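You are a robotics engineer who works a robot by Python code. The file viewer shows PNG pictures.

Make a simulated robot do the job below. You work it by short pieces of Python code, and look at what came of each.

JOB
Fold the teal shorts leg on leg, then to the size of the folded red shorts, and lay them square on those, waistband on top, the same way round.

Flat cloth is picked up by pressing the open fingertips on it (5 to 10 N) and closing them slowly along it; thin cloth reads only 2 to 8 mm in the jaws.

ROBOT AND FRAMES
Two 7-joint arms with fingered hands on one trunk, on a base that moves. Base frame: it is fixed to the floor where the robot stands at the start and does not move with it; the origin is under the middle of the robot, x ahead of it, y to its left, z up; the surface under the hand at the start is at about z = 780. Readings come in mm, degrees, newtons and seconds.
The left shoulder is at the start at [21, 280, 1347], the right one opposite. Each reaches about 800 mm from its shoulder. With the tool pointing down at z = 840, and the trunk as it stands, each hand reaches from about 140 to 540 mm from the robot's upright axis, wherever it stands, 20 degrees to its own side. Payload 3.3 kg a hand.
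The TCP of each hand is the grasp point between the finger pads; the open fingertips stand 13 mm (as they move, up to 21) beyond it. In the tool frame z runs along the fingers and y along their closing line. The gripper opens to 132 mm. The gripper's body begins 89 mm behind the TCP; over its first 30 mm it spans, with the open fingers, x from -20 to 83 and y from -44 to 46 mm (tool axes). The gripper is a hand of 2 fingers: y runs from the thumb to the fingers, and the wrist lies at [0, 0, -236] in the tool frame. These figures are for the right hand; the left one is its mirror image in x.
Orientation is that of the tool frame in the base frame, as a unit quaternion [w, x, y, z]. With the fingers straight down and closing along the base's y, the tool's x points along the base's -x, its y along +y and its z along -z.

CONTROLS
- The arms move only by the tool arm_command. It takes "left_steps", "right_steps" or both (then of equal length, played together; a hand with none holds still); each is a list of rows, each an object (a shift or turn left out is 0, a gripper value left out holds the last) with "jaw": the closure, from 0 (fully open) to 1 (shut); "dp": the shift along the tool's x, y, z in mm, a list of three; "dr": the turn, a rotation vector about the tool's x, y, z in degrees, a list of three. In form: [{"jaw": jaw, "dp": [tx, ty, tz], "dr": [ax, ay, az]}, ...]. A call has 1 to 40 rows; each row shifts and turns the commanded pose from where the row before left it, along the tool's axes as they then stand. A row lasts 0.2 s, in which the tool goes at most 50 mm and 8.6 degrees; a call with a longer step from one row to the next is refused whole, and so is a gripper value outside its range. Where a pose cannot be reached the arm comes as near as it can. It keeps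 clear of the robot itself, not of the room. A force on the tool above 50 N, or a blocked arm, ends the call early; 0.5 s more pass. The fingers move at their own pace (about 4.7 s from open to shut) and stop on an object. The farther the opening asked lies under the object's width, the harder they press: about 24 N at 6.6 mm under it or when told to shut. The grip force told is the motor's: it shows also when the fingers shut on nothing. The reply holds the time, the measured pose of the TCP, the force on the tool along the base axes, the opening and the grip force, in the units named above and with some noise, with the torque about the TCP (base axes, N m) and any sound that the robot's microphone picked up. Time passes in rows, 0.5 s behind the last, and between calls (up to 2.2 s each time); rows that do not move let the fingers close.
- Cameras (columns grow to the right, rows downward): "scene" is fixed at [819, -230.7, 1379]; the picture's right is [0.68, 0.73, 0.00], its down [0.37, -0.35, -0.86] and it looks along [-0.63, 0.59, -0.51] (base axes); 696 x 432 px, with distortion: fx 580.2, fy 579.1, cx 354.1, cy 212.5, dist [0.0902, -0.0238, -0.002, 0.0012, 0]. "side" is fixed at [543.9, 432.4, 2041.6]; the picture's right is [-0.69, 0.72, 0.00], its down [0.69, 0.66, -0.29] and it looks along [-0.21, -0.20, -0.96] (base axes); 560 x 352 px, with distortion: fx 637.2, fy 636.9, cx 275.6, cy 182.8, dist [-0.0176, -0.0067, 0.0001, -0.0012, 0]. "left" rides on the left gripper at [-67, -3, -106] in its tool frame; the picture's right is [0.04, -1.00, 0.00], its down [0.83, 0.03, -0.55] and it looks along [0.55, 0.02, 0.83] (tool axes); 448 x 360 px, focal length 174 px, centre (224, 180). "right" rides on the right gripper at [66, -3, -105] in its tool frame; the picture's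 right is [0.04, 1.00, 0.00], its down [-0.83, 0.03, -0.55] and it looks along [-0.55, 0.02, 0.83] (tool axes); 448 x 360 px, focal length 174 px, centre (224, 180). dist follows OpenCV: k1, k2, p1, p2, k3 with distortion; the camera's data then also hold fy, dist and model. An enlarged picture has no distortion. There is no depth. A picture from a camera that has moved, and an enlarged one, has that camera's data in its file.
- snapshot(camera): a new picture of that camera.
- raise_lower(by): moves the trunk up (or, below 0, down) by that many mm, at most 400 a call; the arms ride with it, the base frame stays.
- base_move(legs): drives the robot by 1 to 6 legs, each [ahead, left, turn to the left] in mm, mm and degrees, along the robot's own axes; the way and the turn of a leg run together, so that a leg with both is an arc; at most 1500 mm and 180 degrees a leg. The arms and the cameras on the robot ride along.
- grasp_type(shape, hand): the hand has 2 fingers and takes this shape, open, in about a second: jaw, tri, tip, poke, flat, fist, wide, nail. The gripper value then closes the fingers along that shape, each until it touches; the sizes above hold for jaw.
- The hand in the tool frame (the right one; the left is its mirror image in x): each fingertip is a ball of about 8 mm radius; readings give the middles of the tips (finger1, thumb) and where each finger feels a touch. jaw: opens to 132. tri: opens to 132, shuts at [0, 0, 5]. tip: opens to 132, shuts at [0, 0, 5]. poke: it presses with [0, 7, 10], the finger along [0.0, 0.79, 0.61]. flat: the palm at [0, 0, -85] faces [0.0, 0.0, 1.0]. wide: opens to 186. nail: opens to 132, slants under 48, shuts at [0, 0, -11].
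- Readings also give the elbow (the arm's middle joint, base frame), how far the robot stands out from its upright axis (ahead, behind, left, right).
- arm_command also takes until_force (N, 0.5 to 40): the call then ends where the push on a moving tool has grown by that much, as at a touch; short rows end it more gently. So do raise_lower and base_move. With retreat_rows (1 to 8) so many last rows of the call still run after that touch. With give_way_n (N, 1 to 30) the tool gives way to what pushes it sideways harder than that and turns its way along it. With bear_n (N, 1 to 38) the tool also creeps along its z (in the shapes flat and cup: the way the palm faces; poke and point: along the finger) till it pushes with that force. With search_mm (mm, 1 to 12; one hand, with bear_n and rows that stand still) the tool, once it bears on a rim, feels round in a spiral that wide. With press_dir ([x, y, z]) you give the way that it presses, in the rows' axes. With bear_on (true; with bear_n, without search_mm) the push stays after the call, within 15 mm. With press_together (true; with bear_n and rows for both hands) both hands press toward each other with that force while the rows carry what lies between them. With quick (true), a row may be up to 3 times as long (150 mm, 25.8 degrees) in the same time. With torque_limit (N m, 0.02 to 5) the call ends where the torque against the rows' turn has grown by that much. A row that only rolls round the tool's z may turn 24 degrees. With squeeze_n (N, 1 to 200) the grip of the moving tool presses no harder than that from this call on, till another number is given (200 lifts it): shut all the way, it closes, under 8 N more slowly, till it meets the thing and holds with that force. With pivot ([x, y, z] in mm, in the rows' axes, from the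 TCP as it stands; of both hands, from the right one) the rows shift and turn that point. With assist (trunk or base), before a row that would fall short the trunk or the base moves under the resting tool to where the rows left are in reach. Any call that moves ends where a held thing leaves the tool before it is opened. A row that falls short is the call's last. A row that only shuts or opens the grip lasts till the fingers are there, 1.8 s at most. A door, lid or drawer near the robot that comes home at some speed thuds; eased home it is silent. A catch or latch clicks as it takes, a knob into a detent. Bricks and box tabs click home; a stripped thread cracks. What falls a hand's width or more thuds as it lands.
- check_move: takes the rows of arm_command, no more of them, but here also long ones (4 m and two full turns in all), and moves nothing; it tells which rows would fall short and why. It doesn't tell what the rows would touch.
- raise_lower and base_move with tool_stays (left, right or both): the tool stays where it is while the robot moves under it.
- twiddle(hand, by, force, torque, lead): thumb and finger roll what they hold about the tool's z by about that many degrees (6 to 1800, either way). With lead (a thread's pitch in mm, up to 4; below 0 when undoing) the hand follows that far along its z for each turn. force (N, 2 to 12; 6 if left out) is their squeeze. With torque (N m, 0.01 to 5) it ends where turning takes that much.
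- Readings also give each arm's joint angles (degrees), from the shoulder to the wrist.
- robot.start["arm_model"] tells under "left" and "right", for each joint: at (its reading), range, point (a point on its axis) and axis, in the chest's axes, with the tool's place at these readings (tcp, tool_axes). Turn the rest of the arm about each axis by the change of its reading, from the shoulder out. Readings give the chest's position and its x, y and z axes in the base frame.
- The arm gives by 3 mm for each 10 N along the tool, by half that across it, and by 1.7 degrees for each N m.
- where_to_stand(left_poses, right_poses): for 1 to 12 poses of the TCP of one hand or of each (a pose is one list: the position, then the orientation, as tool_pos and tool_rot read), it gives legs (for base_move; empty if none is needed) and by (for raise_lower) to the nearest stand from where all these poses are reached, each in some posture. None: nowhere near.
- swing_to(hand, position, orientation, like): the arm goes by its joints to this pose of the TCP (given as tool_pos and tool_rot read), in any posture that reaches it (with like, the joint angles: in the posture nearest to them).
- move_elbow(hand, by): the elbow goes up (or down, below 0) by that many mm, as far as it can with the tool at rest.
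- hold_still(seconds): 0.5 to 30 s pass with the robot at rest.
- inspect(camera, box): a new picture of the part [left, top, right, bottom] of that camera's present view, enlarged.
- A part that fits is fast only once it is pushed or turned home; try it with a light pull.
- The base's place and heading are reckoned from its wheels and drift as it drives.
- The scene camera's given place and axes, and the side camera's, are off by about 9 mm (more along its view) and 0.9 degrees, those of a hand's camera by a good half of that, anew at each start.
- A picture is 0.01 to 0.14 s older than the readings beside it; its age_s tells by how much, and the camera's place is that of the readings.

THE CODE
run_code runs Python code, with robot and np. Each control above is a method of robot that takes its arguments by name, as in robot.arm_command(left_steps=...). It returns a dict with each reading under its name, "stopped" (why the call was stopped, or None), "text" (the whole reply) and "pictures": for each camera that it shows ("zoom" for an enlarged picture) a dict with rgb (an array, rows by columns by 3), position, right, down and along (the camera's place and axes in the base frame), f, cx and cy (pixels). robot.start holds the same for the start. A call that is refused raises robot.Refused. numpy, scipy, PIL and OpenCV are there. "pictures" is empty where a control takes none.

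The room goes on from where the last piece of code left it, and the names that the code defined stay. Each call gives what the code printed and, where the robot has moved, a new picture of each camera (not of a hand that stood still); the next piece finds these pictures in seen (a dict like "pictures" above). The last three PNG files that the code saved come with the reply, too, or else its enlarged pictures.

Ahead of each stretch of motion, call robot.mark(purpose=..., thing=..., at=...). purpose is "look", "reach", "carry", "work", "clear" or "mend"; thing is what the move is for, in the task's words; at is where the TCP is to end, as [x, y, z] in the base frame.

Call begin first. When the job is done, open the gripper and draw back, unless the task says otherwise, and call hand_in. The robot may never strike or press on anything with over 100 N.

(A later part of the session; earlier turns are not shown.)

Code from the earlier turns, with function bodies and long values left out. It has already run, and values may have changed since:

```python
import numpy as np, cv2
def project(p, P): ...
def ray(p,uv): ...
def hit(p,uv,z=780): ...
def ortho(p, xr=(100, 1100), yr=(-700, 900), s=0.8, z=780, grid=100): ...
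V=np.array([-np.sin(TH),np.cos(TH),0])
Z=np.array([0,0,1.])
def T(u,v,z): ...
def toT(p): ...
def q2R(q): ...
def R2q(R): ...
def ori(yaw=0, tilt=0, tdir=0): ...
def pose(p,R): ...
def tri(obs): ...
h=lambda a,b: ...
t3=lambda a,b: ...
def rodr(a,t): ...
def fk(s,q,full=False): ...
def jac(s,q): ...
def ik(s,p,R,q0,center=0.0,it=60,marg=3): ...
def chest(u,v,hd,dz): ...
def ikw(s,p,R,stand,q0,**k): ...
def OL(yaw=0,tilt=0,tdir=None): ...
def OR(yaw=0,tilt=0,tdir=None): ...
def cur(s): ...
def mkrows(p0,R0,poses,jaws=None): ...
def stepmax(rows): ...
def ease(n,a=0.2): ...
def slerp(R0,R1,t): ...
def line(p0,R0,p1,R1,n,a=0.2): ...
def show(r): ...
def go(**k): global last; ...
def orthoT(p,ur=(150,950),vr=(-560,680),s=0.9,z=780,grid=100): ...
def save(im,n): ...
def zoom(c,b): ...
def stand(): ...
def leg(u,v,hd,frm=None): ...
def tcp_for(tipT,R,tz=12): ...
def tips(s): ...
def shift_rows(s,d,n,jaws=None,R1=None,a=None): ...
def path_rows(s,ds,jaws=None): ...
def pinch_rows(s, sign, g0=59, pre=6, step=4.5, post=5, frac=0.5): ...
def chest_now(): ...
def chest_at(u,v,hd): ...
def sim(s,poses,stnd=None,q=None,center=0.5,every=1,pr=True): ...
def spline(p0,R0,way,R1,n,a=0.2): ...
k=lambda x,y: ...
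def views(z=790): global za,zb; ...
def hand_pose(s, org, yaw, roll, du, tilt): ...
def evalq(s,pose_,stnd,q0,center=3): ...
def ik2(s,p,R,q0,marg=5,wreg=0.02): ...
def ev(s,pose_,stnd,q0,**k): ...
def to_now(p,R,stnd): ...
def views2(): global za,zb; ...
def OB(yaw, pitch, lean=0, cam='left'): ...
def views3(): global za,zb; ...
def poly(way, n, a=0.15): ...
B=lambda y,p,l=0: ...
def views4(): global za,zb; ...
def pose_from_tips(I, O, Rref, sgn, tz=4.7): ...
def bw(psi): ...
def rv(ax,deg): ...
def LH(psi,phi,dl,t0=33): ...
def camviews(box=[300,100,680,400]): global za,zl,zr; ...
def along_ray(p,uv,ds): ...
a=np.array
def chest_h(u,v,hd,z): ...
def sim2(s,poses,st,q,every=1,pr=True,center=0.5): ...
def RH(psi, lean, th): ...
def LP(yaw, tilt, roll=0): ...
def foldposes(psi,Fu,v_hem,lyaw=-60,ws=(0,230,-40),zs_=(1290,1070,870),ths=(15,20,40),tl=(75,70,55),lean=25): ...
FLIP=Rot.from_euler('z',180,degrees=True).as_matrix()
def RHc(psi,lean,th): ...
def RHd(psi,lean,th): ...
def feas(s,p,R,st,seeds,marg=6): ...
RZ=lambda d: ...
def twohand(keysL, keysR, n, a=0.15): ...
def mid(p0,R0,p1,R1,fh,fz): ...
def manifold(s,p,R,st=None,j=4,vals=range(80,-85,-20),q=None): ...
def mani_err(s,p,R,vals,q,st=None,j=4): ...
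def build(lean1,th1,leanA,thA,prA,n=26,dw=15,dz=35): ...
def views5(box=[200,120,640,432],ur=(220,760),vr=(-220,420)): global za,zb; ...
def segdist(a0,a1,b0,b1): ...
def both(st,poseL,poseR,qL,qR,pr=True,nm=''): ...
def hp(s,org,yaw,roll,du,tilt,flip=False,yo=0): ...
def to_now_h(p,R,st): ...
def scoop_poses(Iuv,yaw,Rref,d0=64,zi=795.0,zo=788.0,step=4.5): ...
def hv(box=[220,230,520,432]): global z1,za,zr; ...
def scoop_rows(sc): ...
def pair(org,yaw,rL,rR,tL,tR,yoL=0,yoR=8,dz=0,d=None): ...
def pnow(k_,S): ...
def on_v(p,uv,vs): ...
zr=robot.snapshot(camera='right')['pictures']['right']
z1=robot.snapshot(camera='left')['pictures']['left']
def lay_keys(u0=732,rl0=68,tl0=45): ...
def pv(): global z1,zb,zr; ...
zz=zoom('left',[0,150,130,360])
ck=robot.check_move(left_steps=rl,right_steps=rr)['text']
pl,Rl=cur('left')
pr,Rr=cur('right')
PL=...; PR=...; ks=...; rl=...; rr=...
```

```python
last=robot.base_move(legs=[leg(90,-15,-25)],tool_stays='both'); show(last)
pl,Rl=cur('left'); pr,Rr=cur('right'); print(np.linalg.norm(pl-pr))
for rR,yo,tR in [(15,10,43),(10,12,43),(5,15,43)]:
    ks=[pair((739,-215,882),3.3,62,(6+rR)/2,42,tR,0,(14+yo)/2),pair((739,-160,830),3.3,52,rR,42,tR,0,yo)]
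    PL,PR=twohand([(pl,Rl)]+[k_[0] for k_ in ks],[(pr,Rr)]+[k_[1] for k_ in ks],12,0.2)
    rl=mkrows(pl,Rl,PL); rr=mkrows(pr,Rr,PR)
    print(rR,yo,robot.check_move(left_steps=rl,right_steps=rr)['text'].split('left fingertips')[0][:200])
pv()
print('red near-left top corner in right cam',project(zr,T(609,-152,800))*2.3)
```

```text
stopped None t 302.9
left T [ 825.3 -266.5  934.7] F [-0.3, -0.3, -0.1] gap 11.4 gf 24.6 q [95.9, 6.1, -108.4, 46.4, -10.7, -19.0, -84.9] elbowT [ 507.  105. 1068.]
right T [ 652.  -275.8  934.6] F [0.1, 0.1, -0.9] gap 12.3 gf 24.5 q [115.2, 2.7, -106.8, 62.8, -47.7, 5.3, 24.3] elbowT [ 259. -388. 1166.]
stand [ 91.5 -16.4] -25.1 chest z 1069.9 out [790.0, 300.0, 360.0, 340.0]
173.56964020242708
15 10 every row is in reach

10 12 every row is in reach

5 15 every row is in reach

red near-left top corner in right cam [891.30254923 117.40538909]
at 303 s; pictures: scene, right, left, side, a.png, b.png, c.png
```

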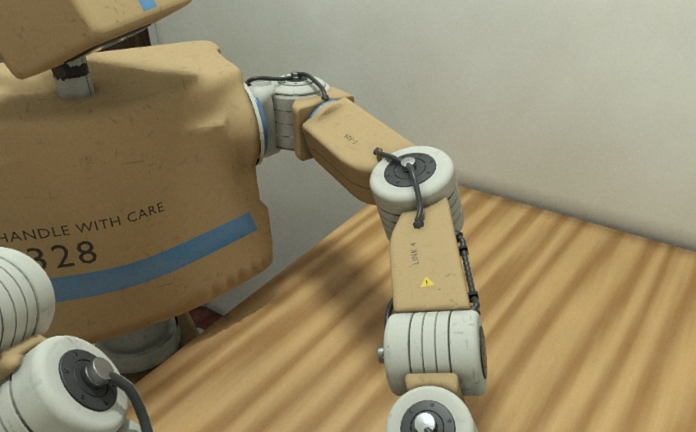

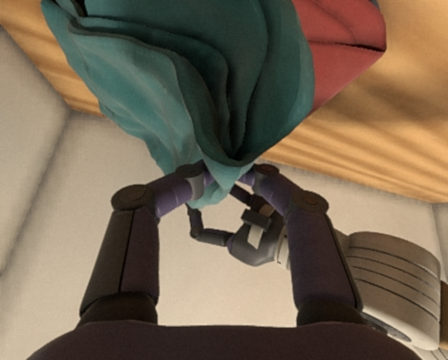

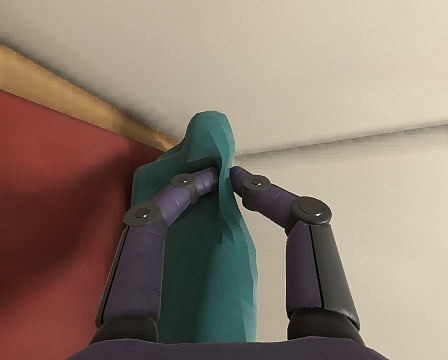

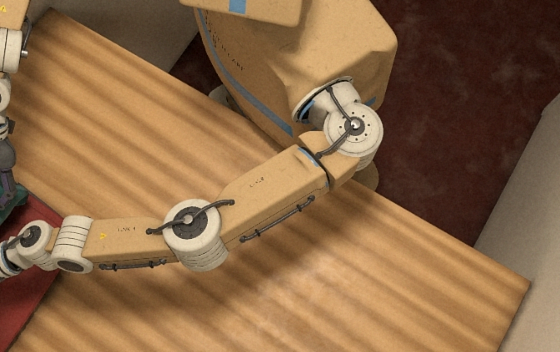

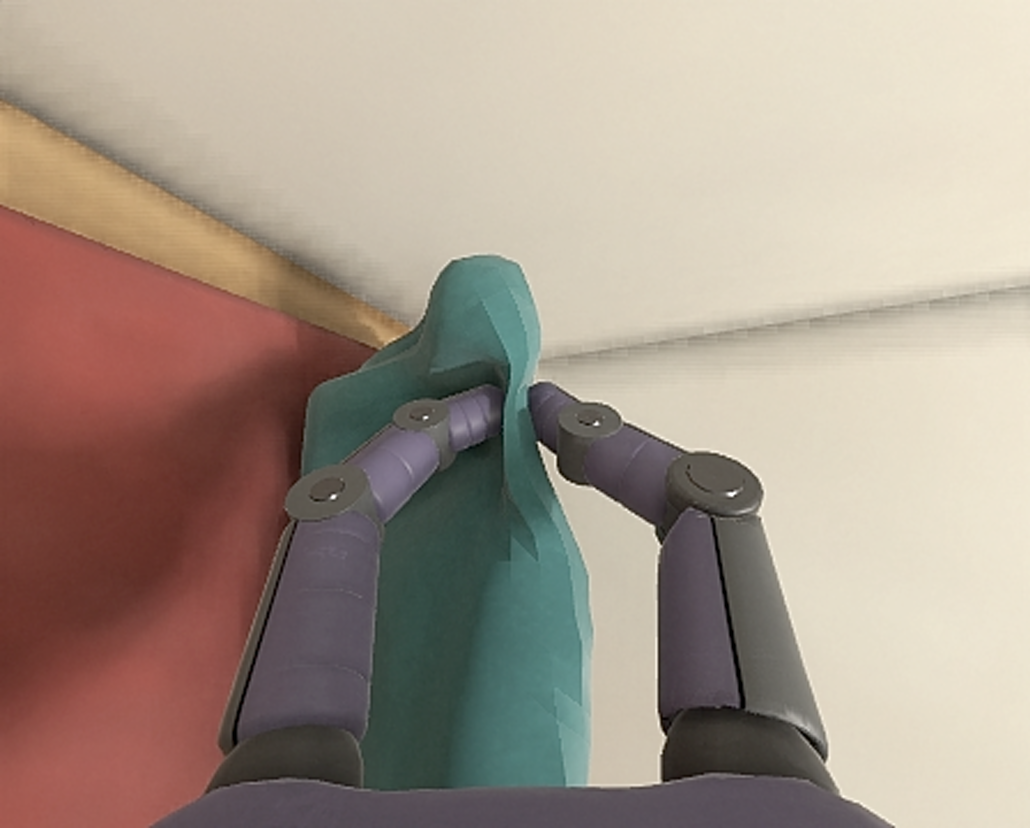

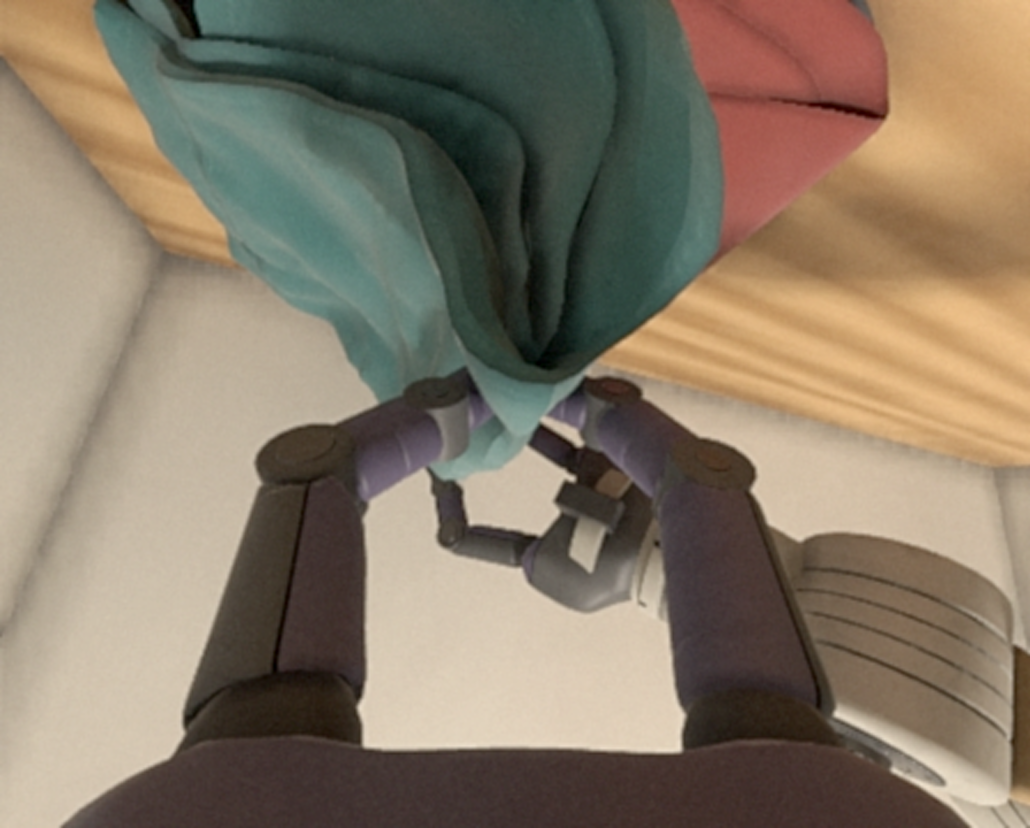

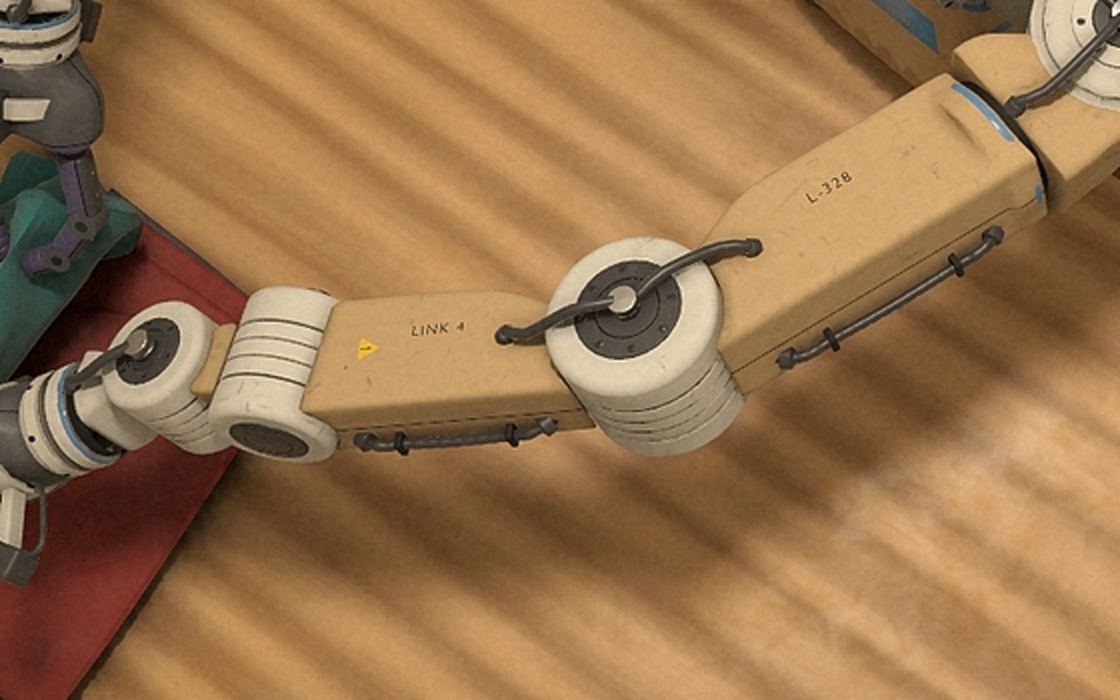

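```python
ks=[pair((739,-226,888),3.3,63,10,42.5,43,0,12),pair((739,-181,845),3.3,56,14,42,43,0,10)]
PL,PR=twohand([(pl,Rl)]+[k_[0] for k_ in ks],[(pr,Rr)]+[k_[1] for k_ in ks],12,0.2)
rl=mkrows(pl,Rl,PL); rr=mkrows(pr,Rr,PR)
ck=robot.check_move(left_steps=rl,right_steps=rr)['text']; print(ck[:100])
if 'every row is in reach' in ck:
    go(left_steps=rl,right_steps=rr); pv()
    zb=zoom('side',[0,170,150,352]); save(orthoT(zb,(520,900),(-420,-60),2.3,815,50),'c')
```

```text
every row is in reach
left fingertips at the last pose, as now bent (base frame): [[844.0, -2.0, 837
stopped None t 305.9
left T [ 824.8 -175.   845.2] F [0.7, -1.0, 0.4] gap 11.4 gf 24.1 q [93.8, 20.2, -115.1, 64.0, -8.8, -23.6, -90.1] elbowT [ 528.  175. 1055.]
right T [ 652.9 -185.6  844.4] F [-0.2, -0.5, -0.7] gap 12.3 gf 23.6 q [106.2, -15.2, -110.4, 58.9, -49.8, -13.0, 33.2] elbowT [ 292. -305. 1116.]
stand [ 91.5 -16.4] -25.1 chest z 1069.9 out [750.0, 300.0, 430.0, 340.0]
at 306 s; pictures: scene, right, left, side, a.png, b.png, c.png
```

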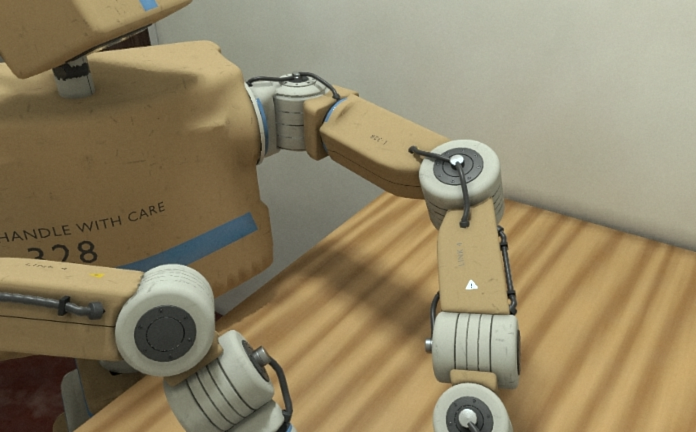

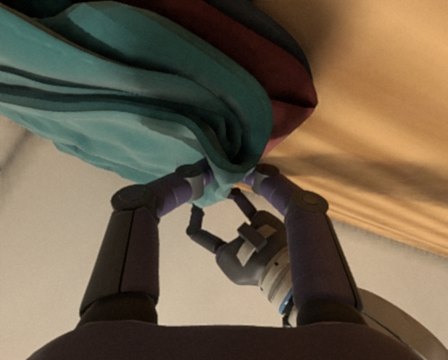

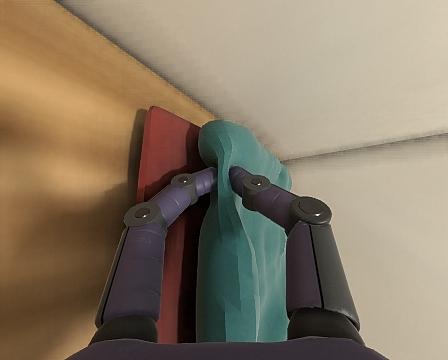

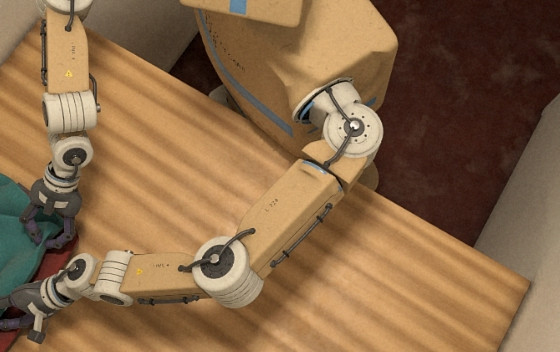

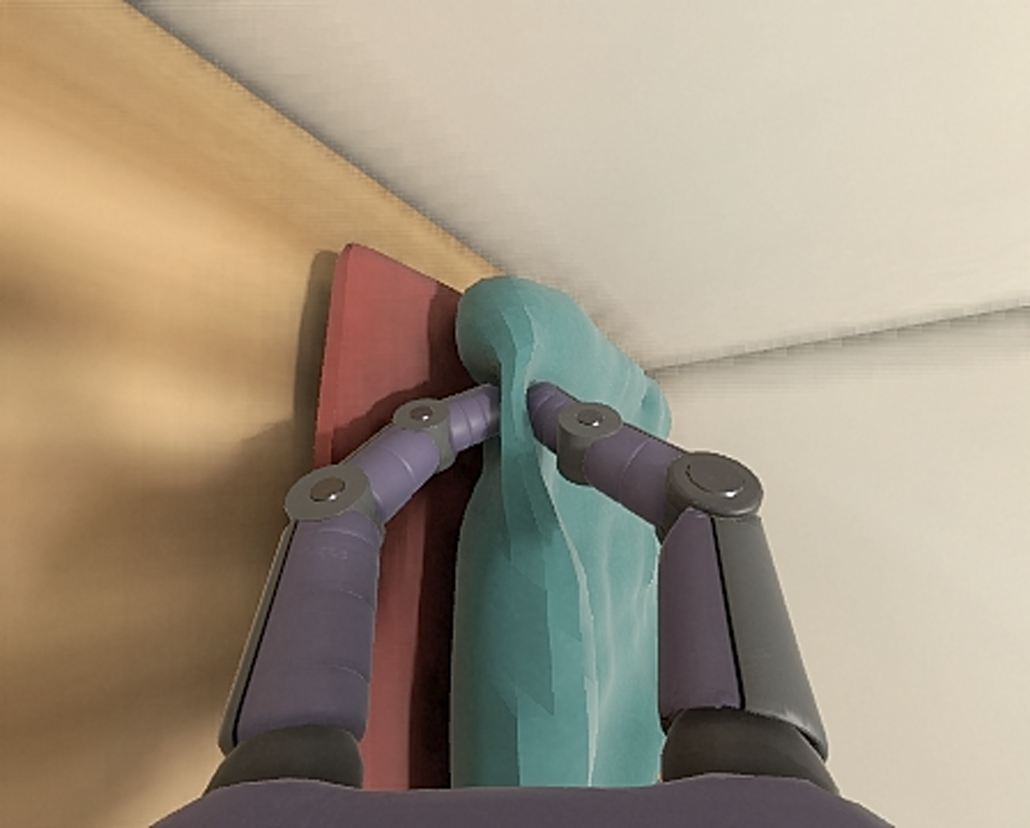

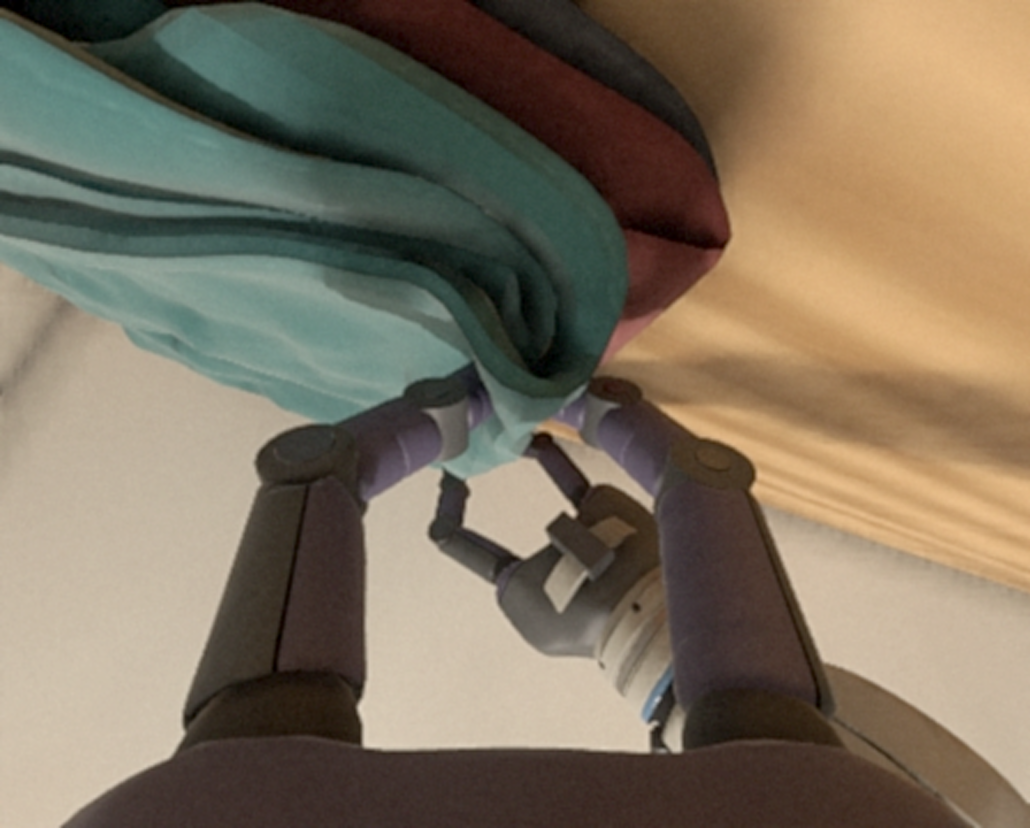

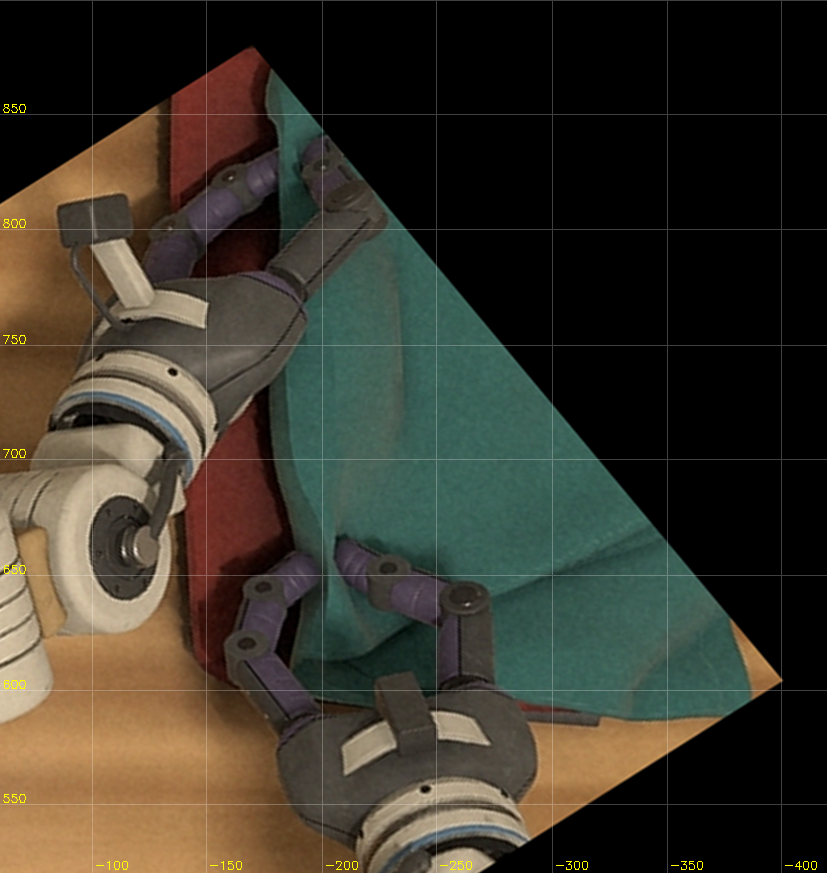

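```python
z1b=zoom('left',[130,80,330,240]); save(cv2.resize(z1b['rgb'],None,fx=2.4,fy=2.4,interpolation=cv2.INTER_CUBIC),'a')
zr2=zoom('right',[0,40,200,200]); save(cv2.resize(zr2['rgb'],None,fx=2.4,fy=2.4,interpolation=cv2.INTER_CUBIC),'b')
for nm,X in [('red band far',(896,-395,795)),('red band near',(708,-407,795)),('red fold far',(880,-137,801)),('teal?',(890,-425,805)),('teal?',(890,-425,820))]:
    print(nm,X,(project(z1b,T(*X))*2.4).round(),(project(zr2,T(*X))*2.4).round())
X,e=tri([(z1,a([657,380])/2.3),(zr,a([125,330])/2.3)]); print(toT(X).round(),e)
```

```text
red band far (896, -395, 795) [741. 455.] [506. 563.]
red band near (708, -407, 795) [ 779. 1000.] [-103.   70.]
red fold far (880, -137, 801) [ 88. 118.] [1197.  800.]
teal? (890, -425, 805) [796. 484.] [389. 550.]
teal? (890, -425, 820) [835. 478.] [366. 589.]
[ 906. -459.  813.] [1.5 1.5]
at 306 s; pictures: a.png, b.png
```

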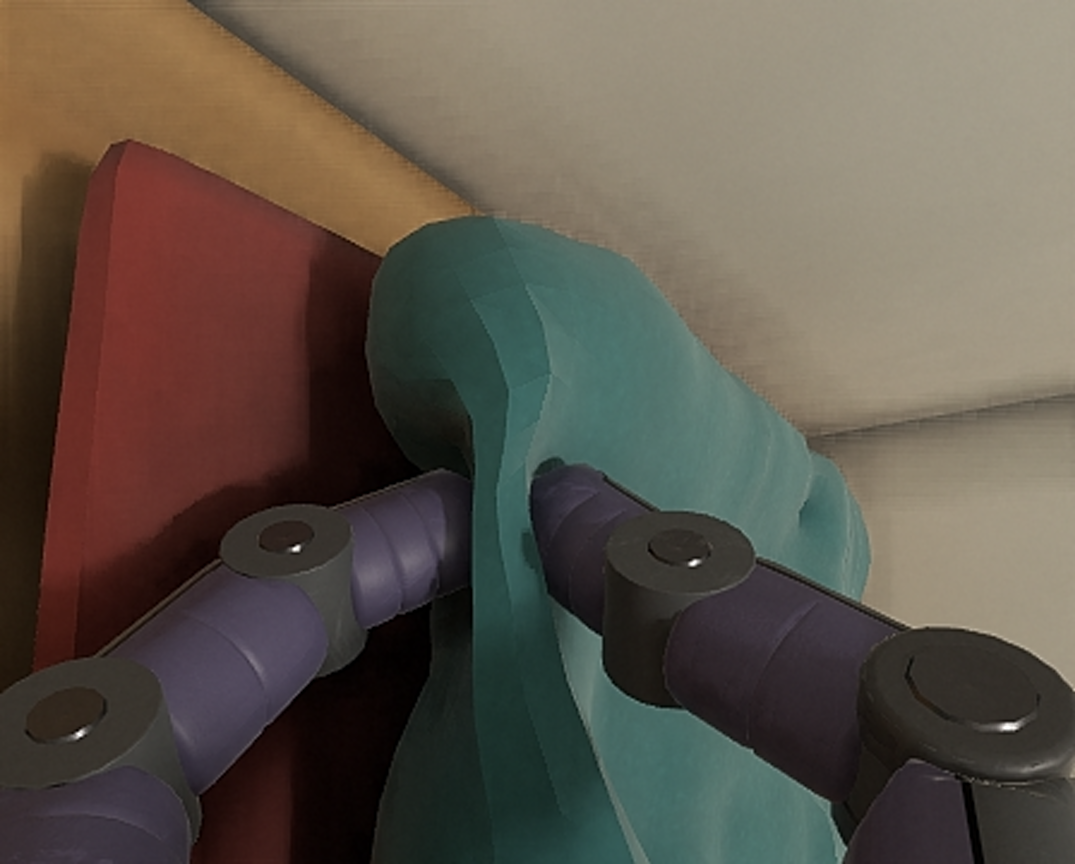

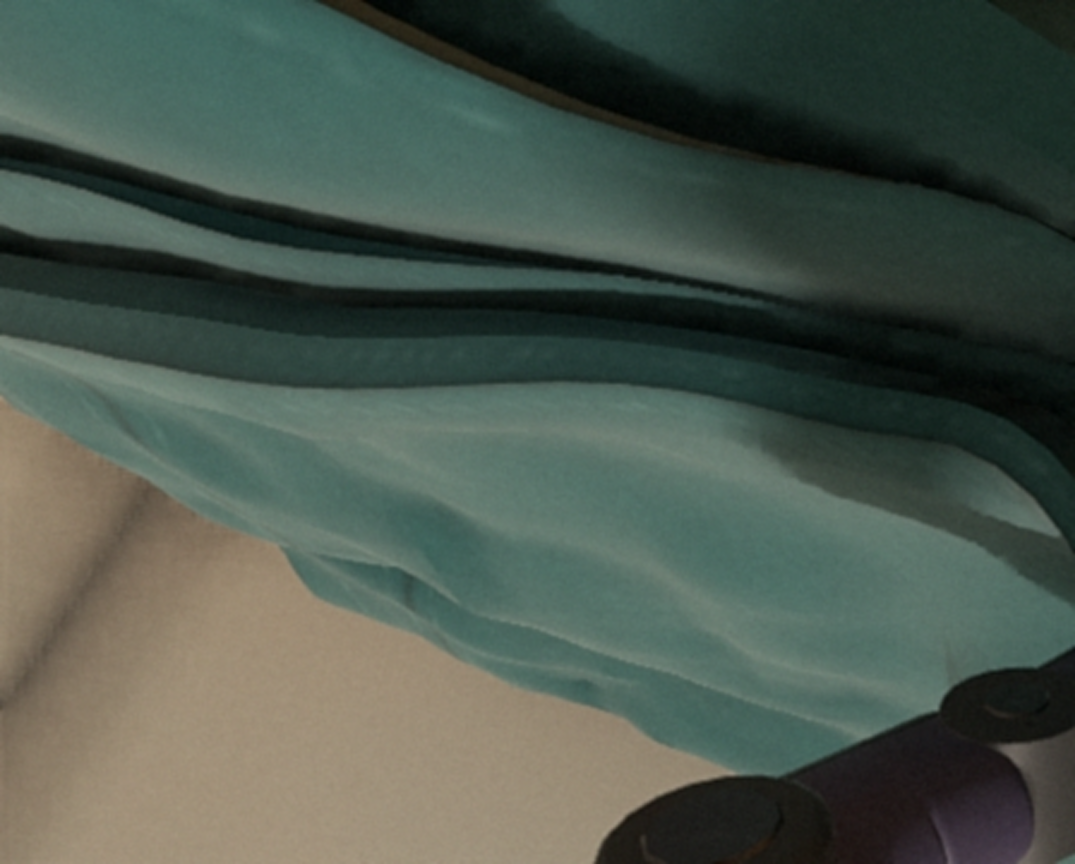

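```python
for nm,uv,zs_ in [('red far-left top',(128,140),(797,801,805)),('red far edge',(380,255),(797,801)),('red fold edge',(35,665),(792,797)),('teal band corner',(830,460),(805,815,825)),('teal band seam',(770,405),(810,820,830)),('teal far edge',(630,258),(820,830,840)),('teal fold corner',(470,217),(835,845,855))]:
    print(nm,[toT(hit(z1b,a(uv)/2.4,z)).round() for z in zs_])
for nm,uv,zs_ in [('band mid',(310,590),(810,820,830)),('band seam mid',(410,600),(815,825))]:
    print(nm,[toT(hit(zr2,a(uv)/2.4,z)).round() for z in zs_])
print('red corner right cam',[toT(hit(zr,a([728,245])/2.3,z)).round() for z in (795,800,805)])
for s in ('left','right'):
    for t in tips(s): print(t,toT(hit(zb,project(zb,T(*t)),815)).round())
```

```text
red far-left top [array([ 883., -146.,  797.]), array([ 880., -143.,  801.]), array([ 877., -141.,  805.])]
red far edge [array([ 889., -200.,  797.]), array([ 886., -196.,  801.])]
red fold edge [array([ 805., -142.,  792.]), array([ 805., -140.,  797.])]
teal band corner [array([ 911., -473.,  805.]), array([ 901., -437.,  815.]), array([ 891., -402.,  825.])]
teal band seam [array([ 909., -386.,  810.]), array([ 899., -356.,  820.]), array([ 888., -327.,  830.])]
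teal far edge [array([ 908., -262.,  820.]), array([ 897., -243.,  830.]), array([ 885., -223.,  840.])]
teal fold corner [array([ 874., -180.,  835.]), array([ 865., -167.,  845.]), array([ 855., -154.,  855.])]
band mid [array([ 994., -507.,  810.]), array([ 929., -464.,  820.]), array([ 864., -422.,  830.])]
band seam mid [array([ 913., -425.,  815.]), array([ 856., -392.,  825.])]
red corner right cam [array([ 613., -149.,  795.]), array([ 608., -153.,  800.]), array([ 604., -156.,  805.])]
[ 827.  -172.1  836.8] [ 831. -181.  815.]
[ 826.1 -181.3  851.3] [ 832. -196.  815.]
[ 652.6 -177.   839. ] [ 653. -187.  815.]
[ 656.8 -195.6  845.4] [ 658. -209.  815.]
at 306 s; pictures: none, as the robot has not moved
```

```python
pl,Rl=cur('left'); pr,Rr=cur('right')
ke=pair((738.5,-163,829),3.0,44,16,41,43,0,8)
PL=line(pl,Rl,*ke[0],6,0.3); PR=line(pr,Rr,*ke[1],6,0.3)
rl=mkrows(pl,Rl,PL); rr=mkrows(pr,Rr,PR)
ck=robot.check_move(left_steps=rl,right_steps=rr)['text']; print(ck[:200])
if 'every row is in reach' in ck:
    go(left_steps=rl,right_steps=rr); pv()
    zb=zoom('side',[0,170,150,352]); save(orthoT(zb,(520,900),(-420,-60),2.3,805,50),'c')
    print(tips('left'),tips('right'))
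```

```text
every row is in reach
left fingertips at the last pose, as now bent (base frame): [[841.0, 16.0, 822.0], [843.0, 4.0, 834.0]]
right fingertips at the last pose, as now bent (base frame): [[671.0, -24.
stopped None t 309.5
left T [ 825.3 -157.6  828.4] F [0.3, -1.5, 0.7] gap 10.2 gf 24.0 q [97.0, 17.6, -116.0, 60.5, -21.9, -18.6, -92.3] elbowT [ 525.  162. 1071.]
right T [ 651.9 -167.4  829. ] F [0.7, -1.1, 0.6] gap 12.3 gf 23.8 q [83.2, -16.7, -70.2, 50.4, -57.3, -49.5, -2.0] elbowT [ 293. -298. 1027.]
stand [ 91.5 -16.4] -25.1 chest z 1070.5 out [750.0, 300.0, 420.0, 340.0]
[[ 827.3 -152.9  820.8]
 [ 826.6 -165.1  832.9]] [[ 652.  -159.   823.3]
 [ 655.6 -177.3  830. ]]
at 311 s; pictures: scene, right, left, side, a.png, b.png, c.png
```

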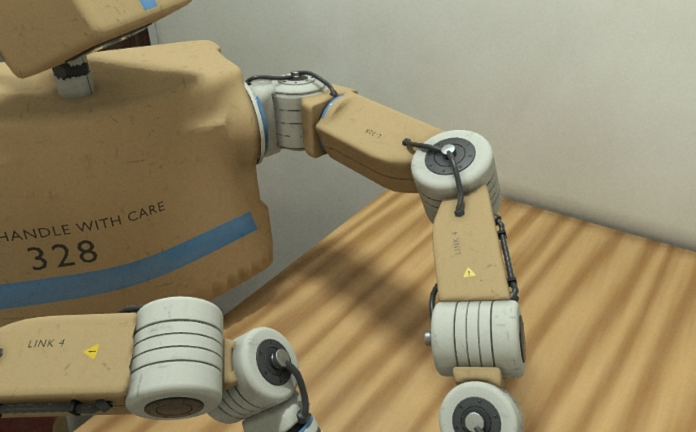

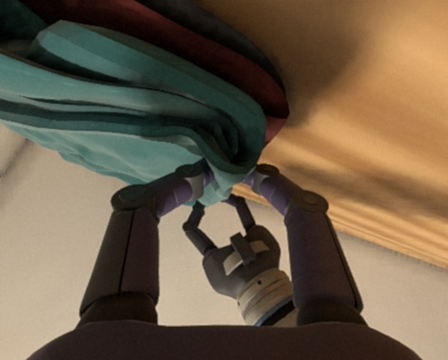

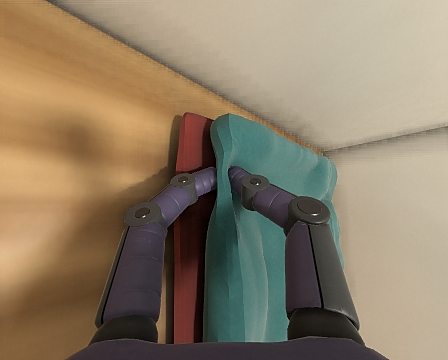

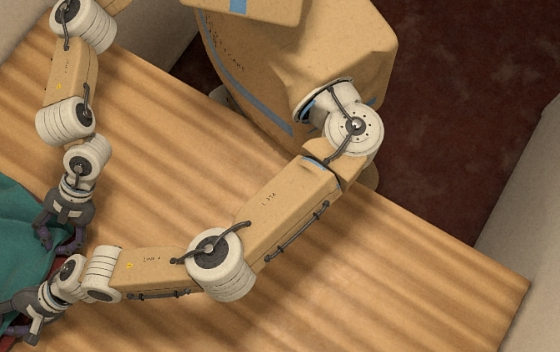

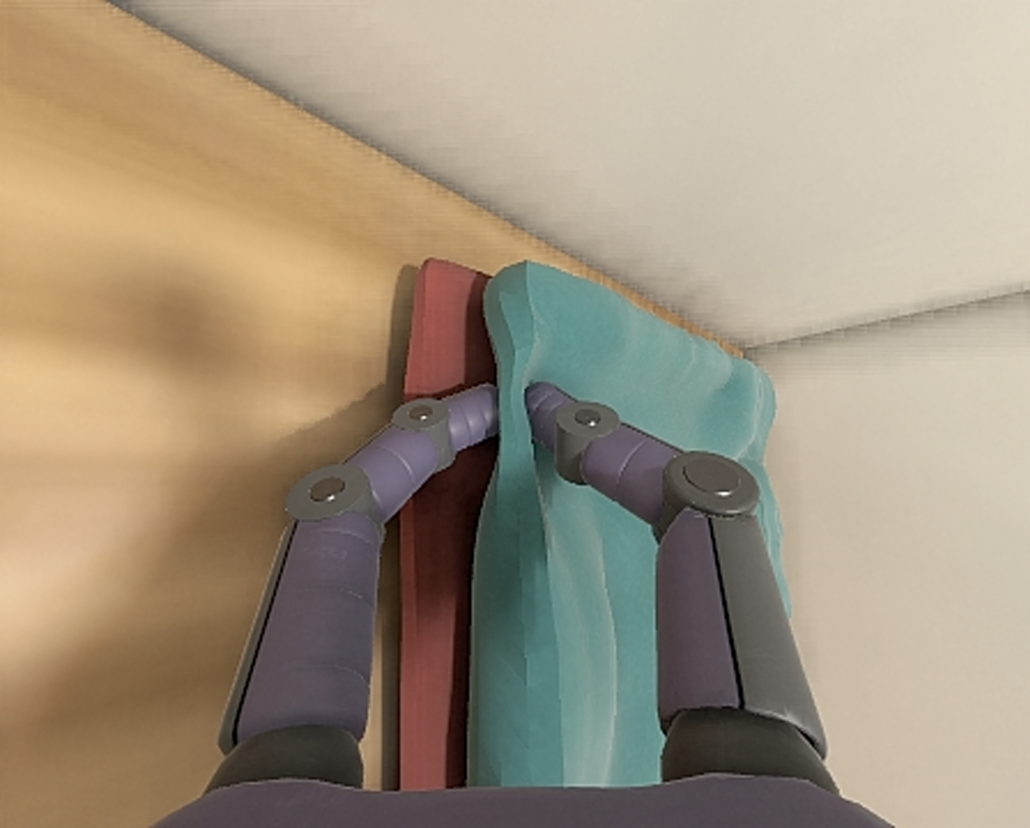

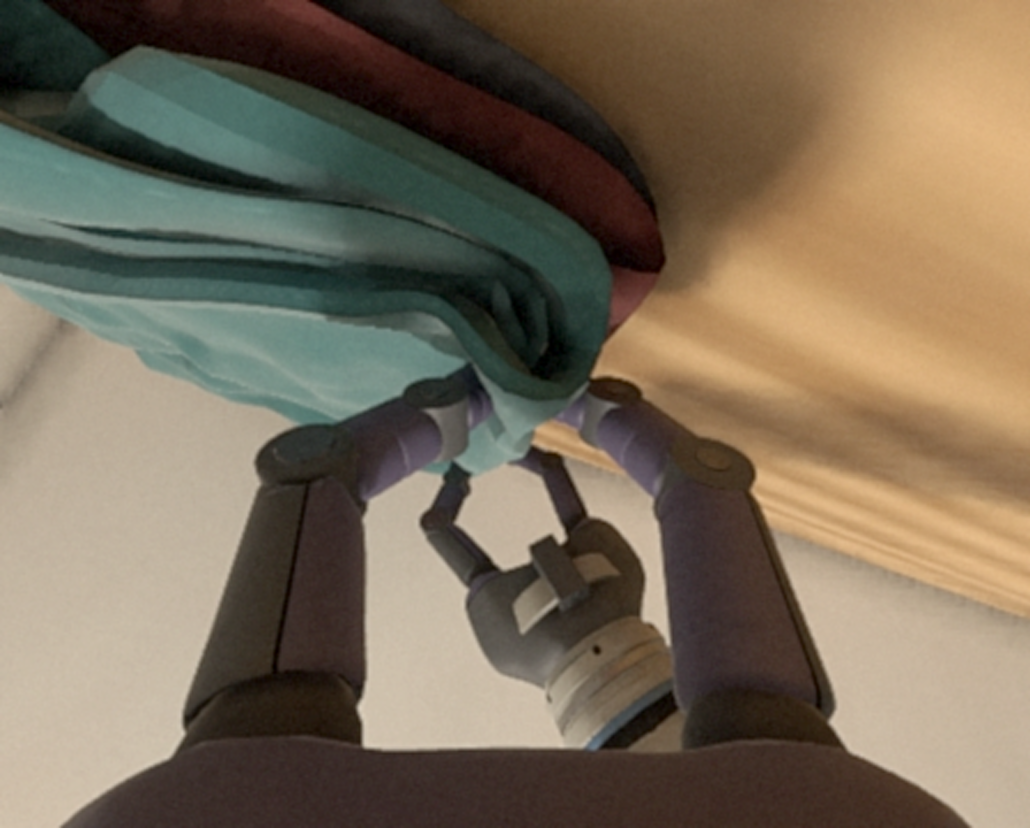

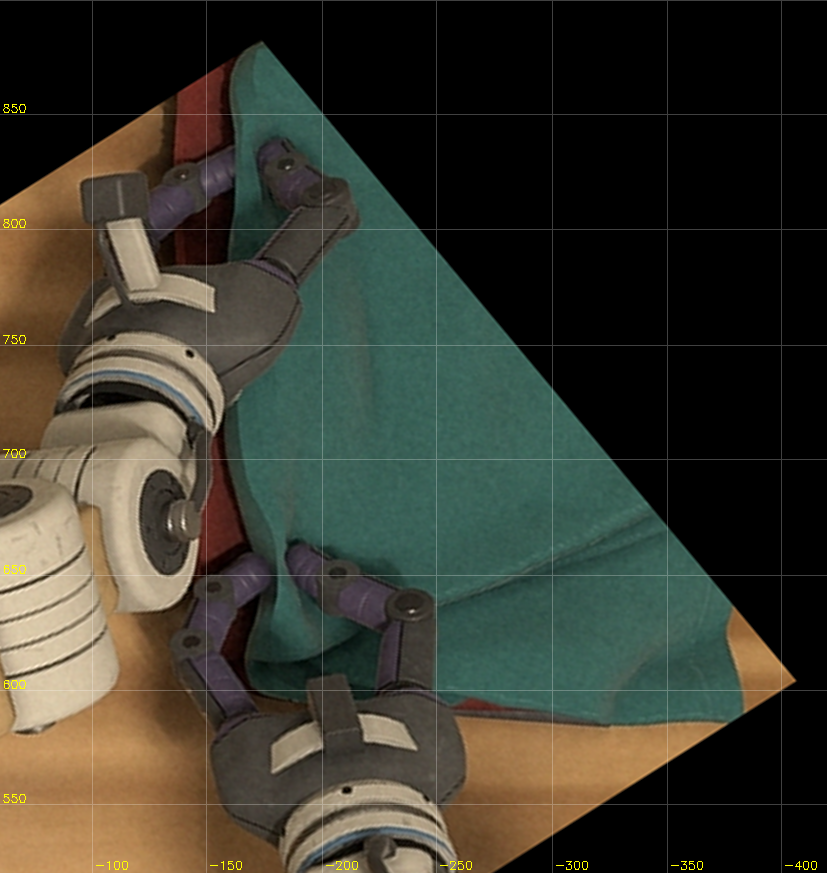

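```python
z1b=zoom('left',[160,90,370,330]); save(cv2.resize(z1b['rgb'],None,fx=2.4,fy=2.4,interpolation=cv2.INTER_CUBIC),'a')
for nm,uv,zs_ in [('band corner',(762,367),(805,815,825)),('band',(775,400),(810,820,830)),('band',(768,470),(810,820,830)),('band',(790,610),(810,820,830)),('far edge',(600,280),(815,825,835)),('fold corner',(527,261),(825,835)),('red corner',(430,260),(797,801)),('red edge',(402,780),(792,797)),('teal edge',(470,780),(815,825,835))]:
    print(nm,[toT(hit(z1,a(uv)/2.3,z)).round() for z in zs_])
```

```text
band corner [array([ 906., -487.,  805.]), array([ 897., -451.,  815.]), array([ 888., -415.,  825.])]
band [array([ 876., -498.,  810.]), array([ 869., -460.,  820.]), array([ 863., -421.,  830.])]
band [array([ 811., -460.,  810.]), array([ 810., -425.,  820.]), array([ 810., -390.,  830.])]
band [array([ 696., -485.,  810.]), array([ 706., -448.,  820.]), array([ 715., -411.,  830.])]
far edge [array([ 895., -223.,  815.]), array([ 886., -209.,  825.]), array([ 877., -195.,  835.])]
fold corner [array([ 878., -166.,  825.]), array([ 870., -156.,  835.])]
red corner [array([ 881., -143.,  797.]), array([ 879., -141.,  801.])]
red edge [array([ 709., -145.,  792.]), array([ 713., -142.,  797.])]
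teal edge [array([ 717., -154.,  815.]), array([ 725., -147.,  825.]), array([ 733., -139.,  835.])]
at 313 s; pictures: a.png
```

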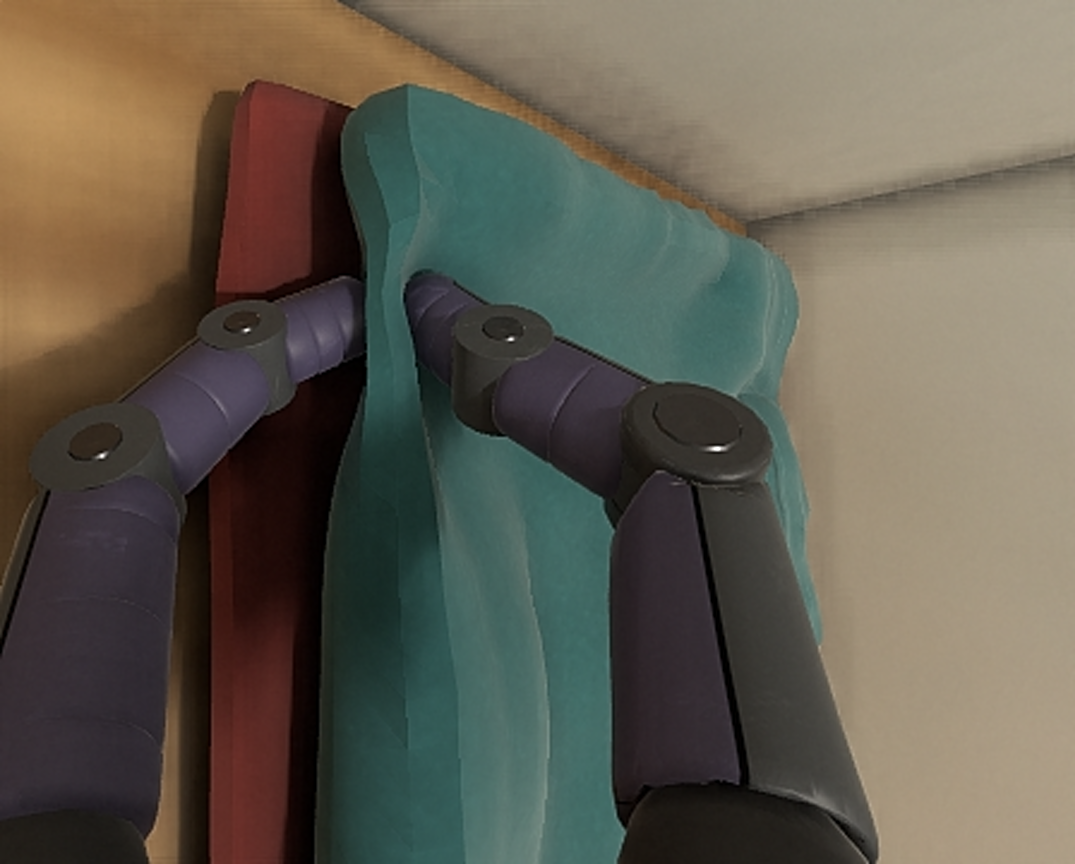

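```python
pl,Rl=cur('left'); pr,Rr=cur('right')
n=12
PL=[(pl+(11*V+15*Z)*t,Rl) for t in np.linspace(1/n,1,n)]; PR=[(pr+(9*V+9*Z)*t,Rr) for t in np.linspace(1/n,1,n)]
js=[1-62/132]+[None]*(n-1)
upL=(T(770,-120,990),hp('left',(0,0,0),0,30,0,38)[1]); upR=(T(590,-200,985),hp('right',(0,0,0),0,0,0,36,True,8)[1])
PL2=poly([PL[-1],(PL[-1][0]+45*Z+4*V,Rl),upL],13); PR2=poly([PR[-1],(PR[-1][0]+45*Z+2*V,Rr),upR],13)
rl=mkrows(pl,Rl,PL+PL2,js+[None]*13); rr=mkrows(pr,Rr,PR+PR2,js+[None]*13)
ck=robot.check_move(left_steps=rl,right_steps=rr)['text']; print(ck[:400])
if 'every row is in reach' in ck:
    robot.mark(purpose='clear',thing='folded teal shorts',at=[float(x) for x in upR[0]])
    go(left_steps=rl,right_steps=rr); pv()
    save(np.hstack([orthoT(z1,(540,940),(-500,-80),1.7,820,50),orthoT(zr,(540,940),(-500,-80),1.7,820,50)]),'c')
```

```text
right hand would fall short: row 13, 14, 15 (row 13: the arm would meet the robot's body; short by 4.0 mm and 0.0 degrees; another posture of the arm reaches the last pose; with assist the robot looks for a place from which the rows are in reach)
left fingertips at the last pose, as now bent (base frame): [[778.0, 42.0, 983.0], [780.0, 28.0, 993.0]]
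right fingertips at the last pose, as now bent (
at 315 s; pictures: scene, side
```

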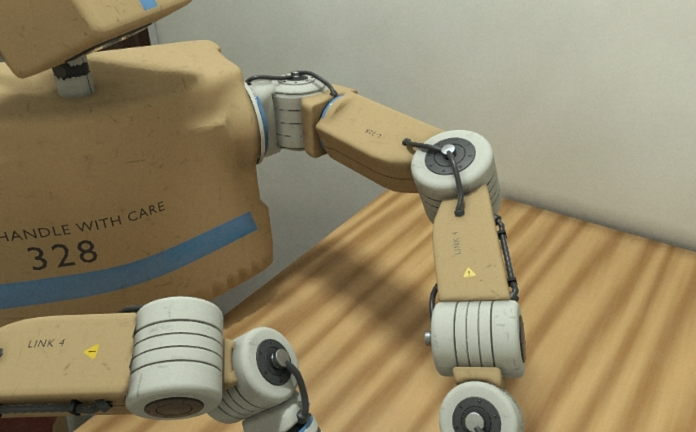

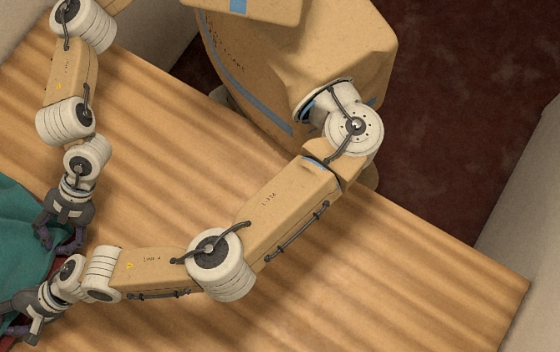

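```python
Rr1=hp('right',(0,0,0),3,5,0,43,True,10)[1]
PR=[(pr+(8*V+5*Z)*t,slerp(Rr,Rr1,t)) for t in np.linspace(1/n,1,n)]
upL=(T(705,-110,1020),OL(-35,48)); upR=(T(520,-275,975),OR(10,36)@FLIP)
m=16
PL2=poly([PL[-1],(PL[-1][0]+50*Z+4*V,Rl),upL],m); PR2=poly([PR[-1],(PR[-1][0]+50*Z,Rr1),upR],m)
rl=mkrows(pl,Rl,PL+PL2,js+[None]*m); rr=mkrows(pr,Rr,PR+PR2,js+[None]*m); print(stepmax(rl),stepmax(rr))
ck=robot.check_move(left_steps=rl,right_steps=rr)['text']; print(ck[:400])
if 'every row is in reach' in ck:
    robot.mark(purpose='clear',thing='folded teal shorts',at=[float(x) for x in upR[0]])
    go(left_steps=rl,right_steps=rr); pv()
    save(np.hstack([orthoT(z1,(540,940),(-500,-80),1.7,820,50),orthoT(zr,(540,940),(-500,-80),1.7,820,50)]),'c')
```

```text
(np.float64(18.0), np.float64(5.0)) (np.float64(21.6), np.float64(0.9))
every row is in reach
left fingertips at the last pose, as now bent (base frame): [[717.0, 40.0, 1017.0], [709.0, 24.0, 1018.0]]
right fingertips at the last pose, as now bent (base frame): [[564.0, -155.0, 973.0], [571.0, -173.0, 973.0]]
stopped None t 324.4
left T [ 703.6 -110.3 1019.9] F [0.5, -0.2, 0.4] gap 62.4 gf 0.2 q [138.9, 22.0, -121.6, 95.9, -50.4, -4.5, -114.7] elbowT [ 466.  215. 1255.]
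right T [ 520.5 -274.6  975.5] F [-0.4, 0.4, -0.4] gap 62.4 gf 0.1 q [112.2, 17.5, -76.1, 95.7, -81.8, -6.9, 45.3] elbowT [ 223. -453. 1164.]
stand [ 91.5 -16.4] -25.1 chest z 1070.0 out [620.0, 300.0, 440.0, 400.0]
at 324 s; pictures: scene, right, left, side, a.png, b.png, c.png
```

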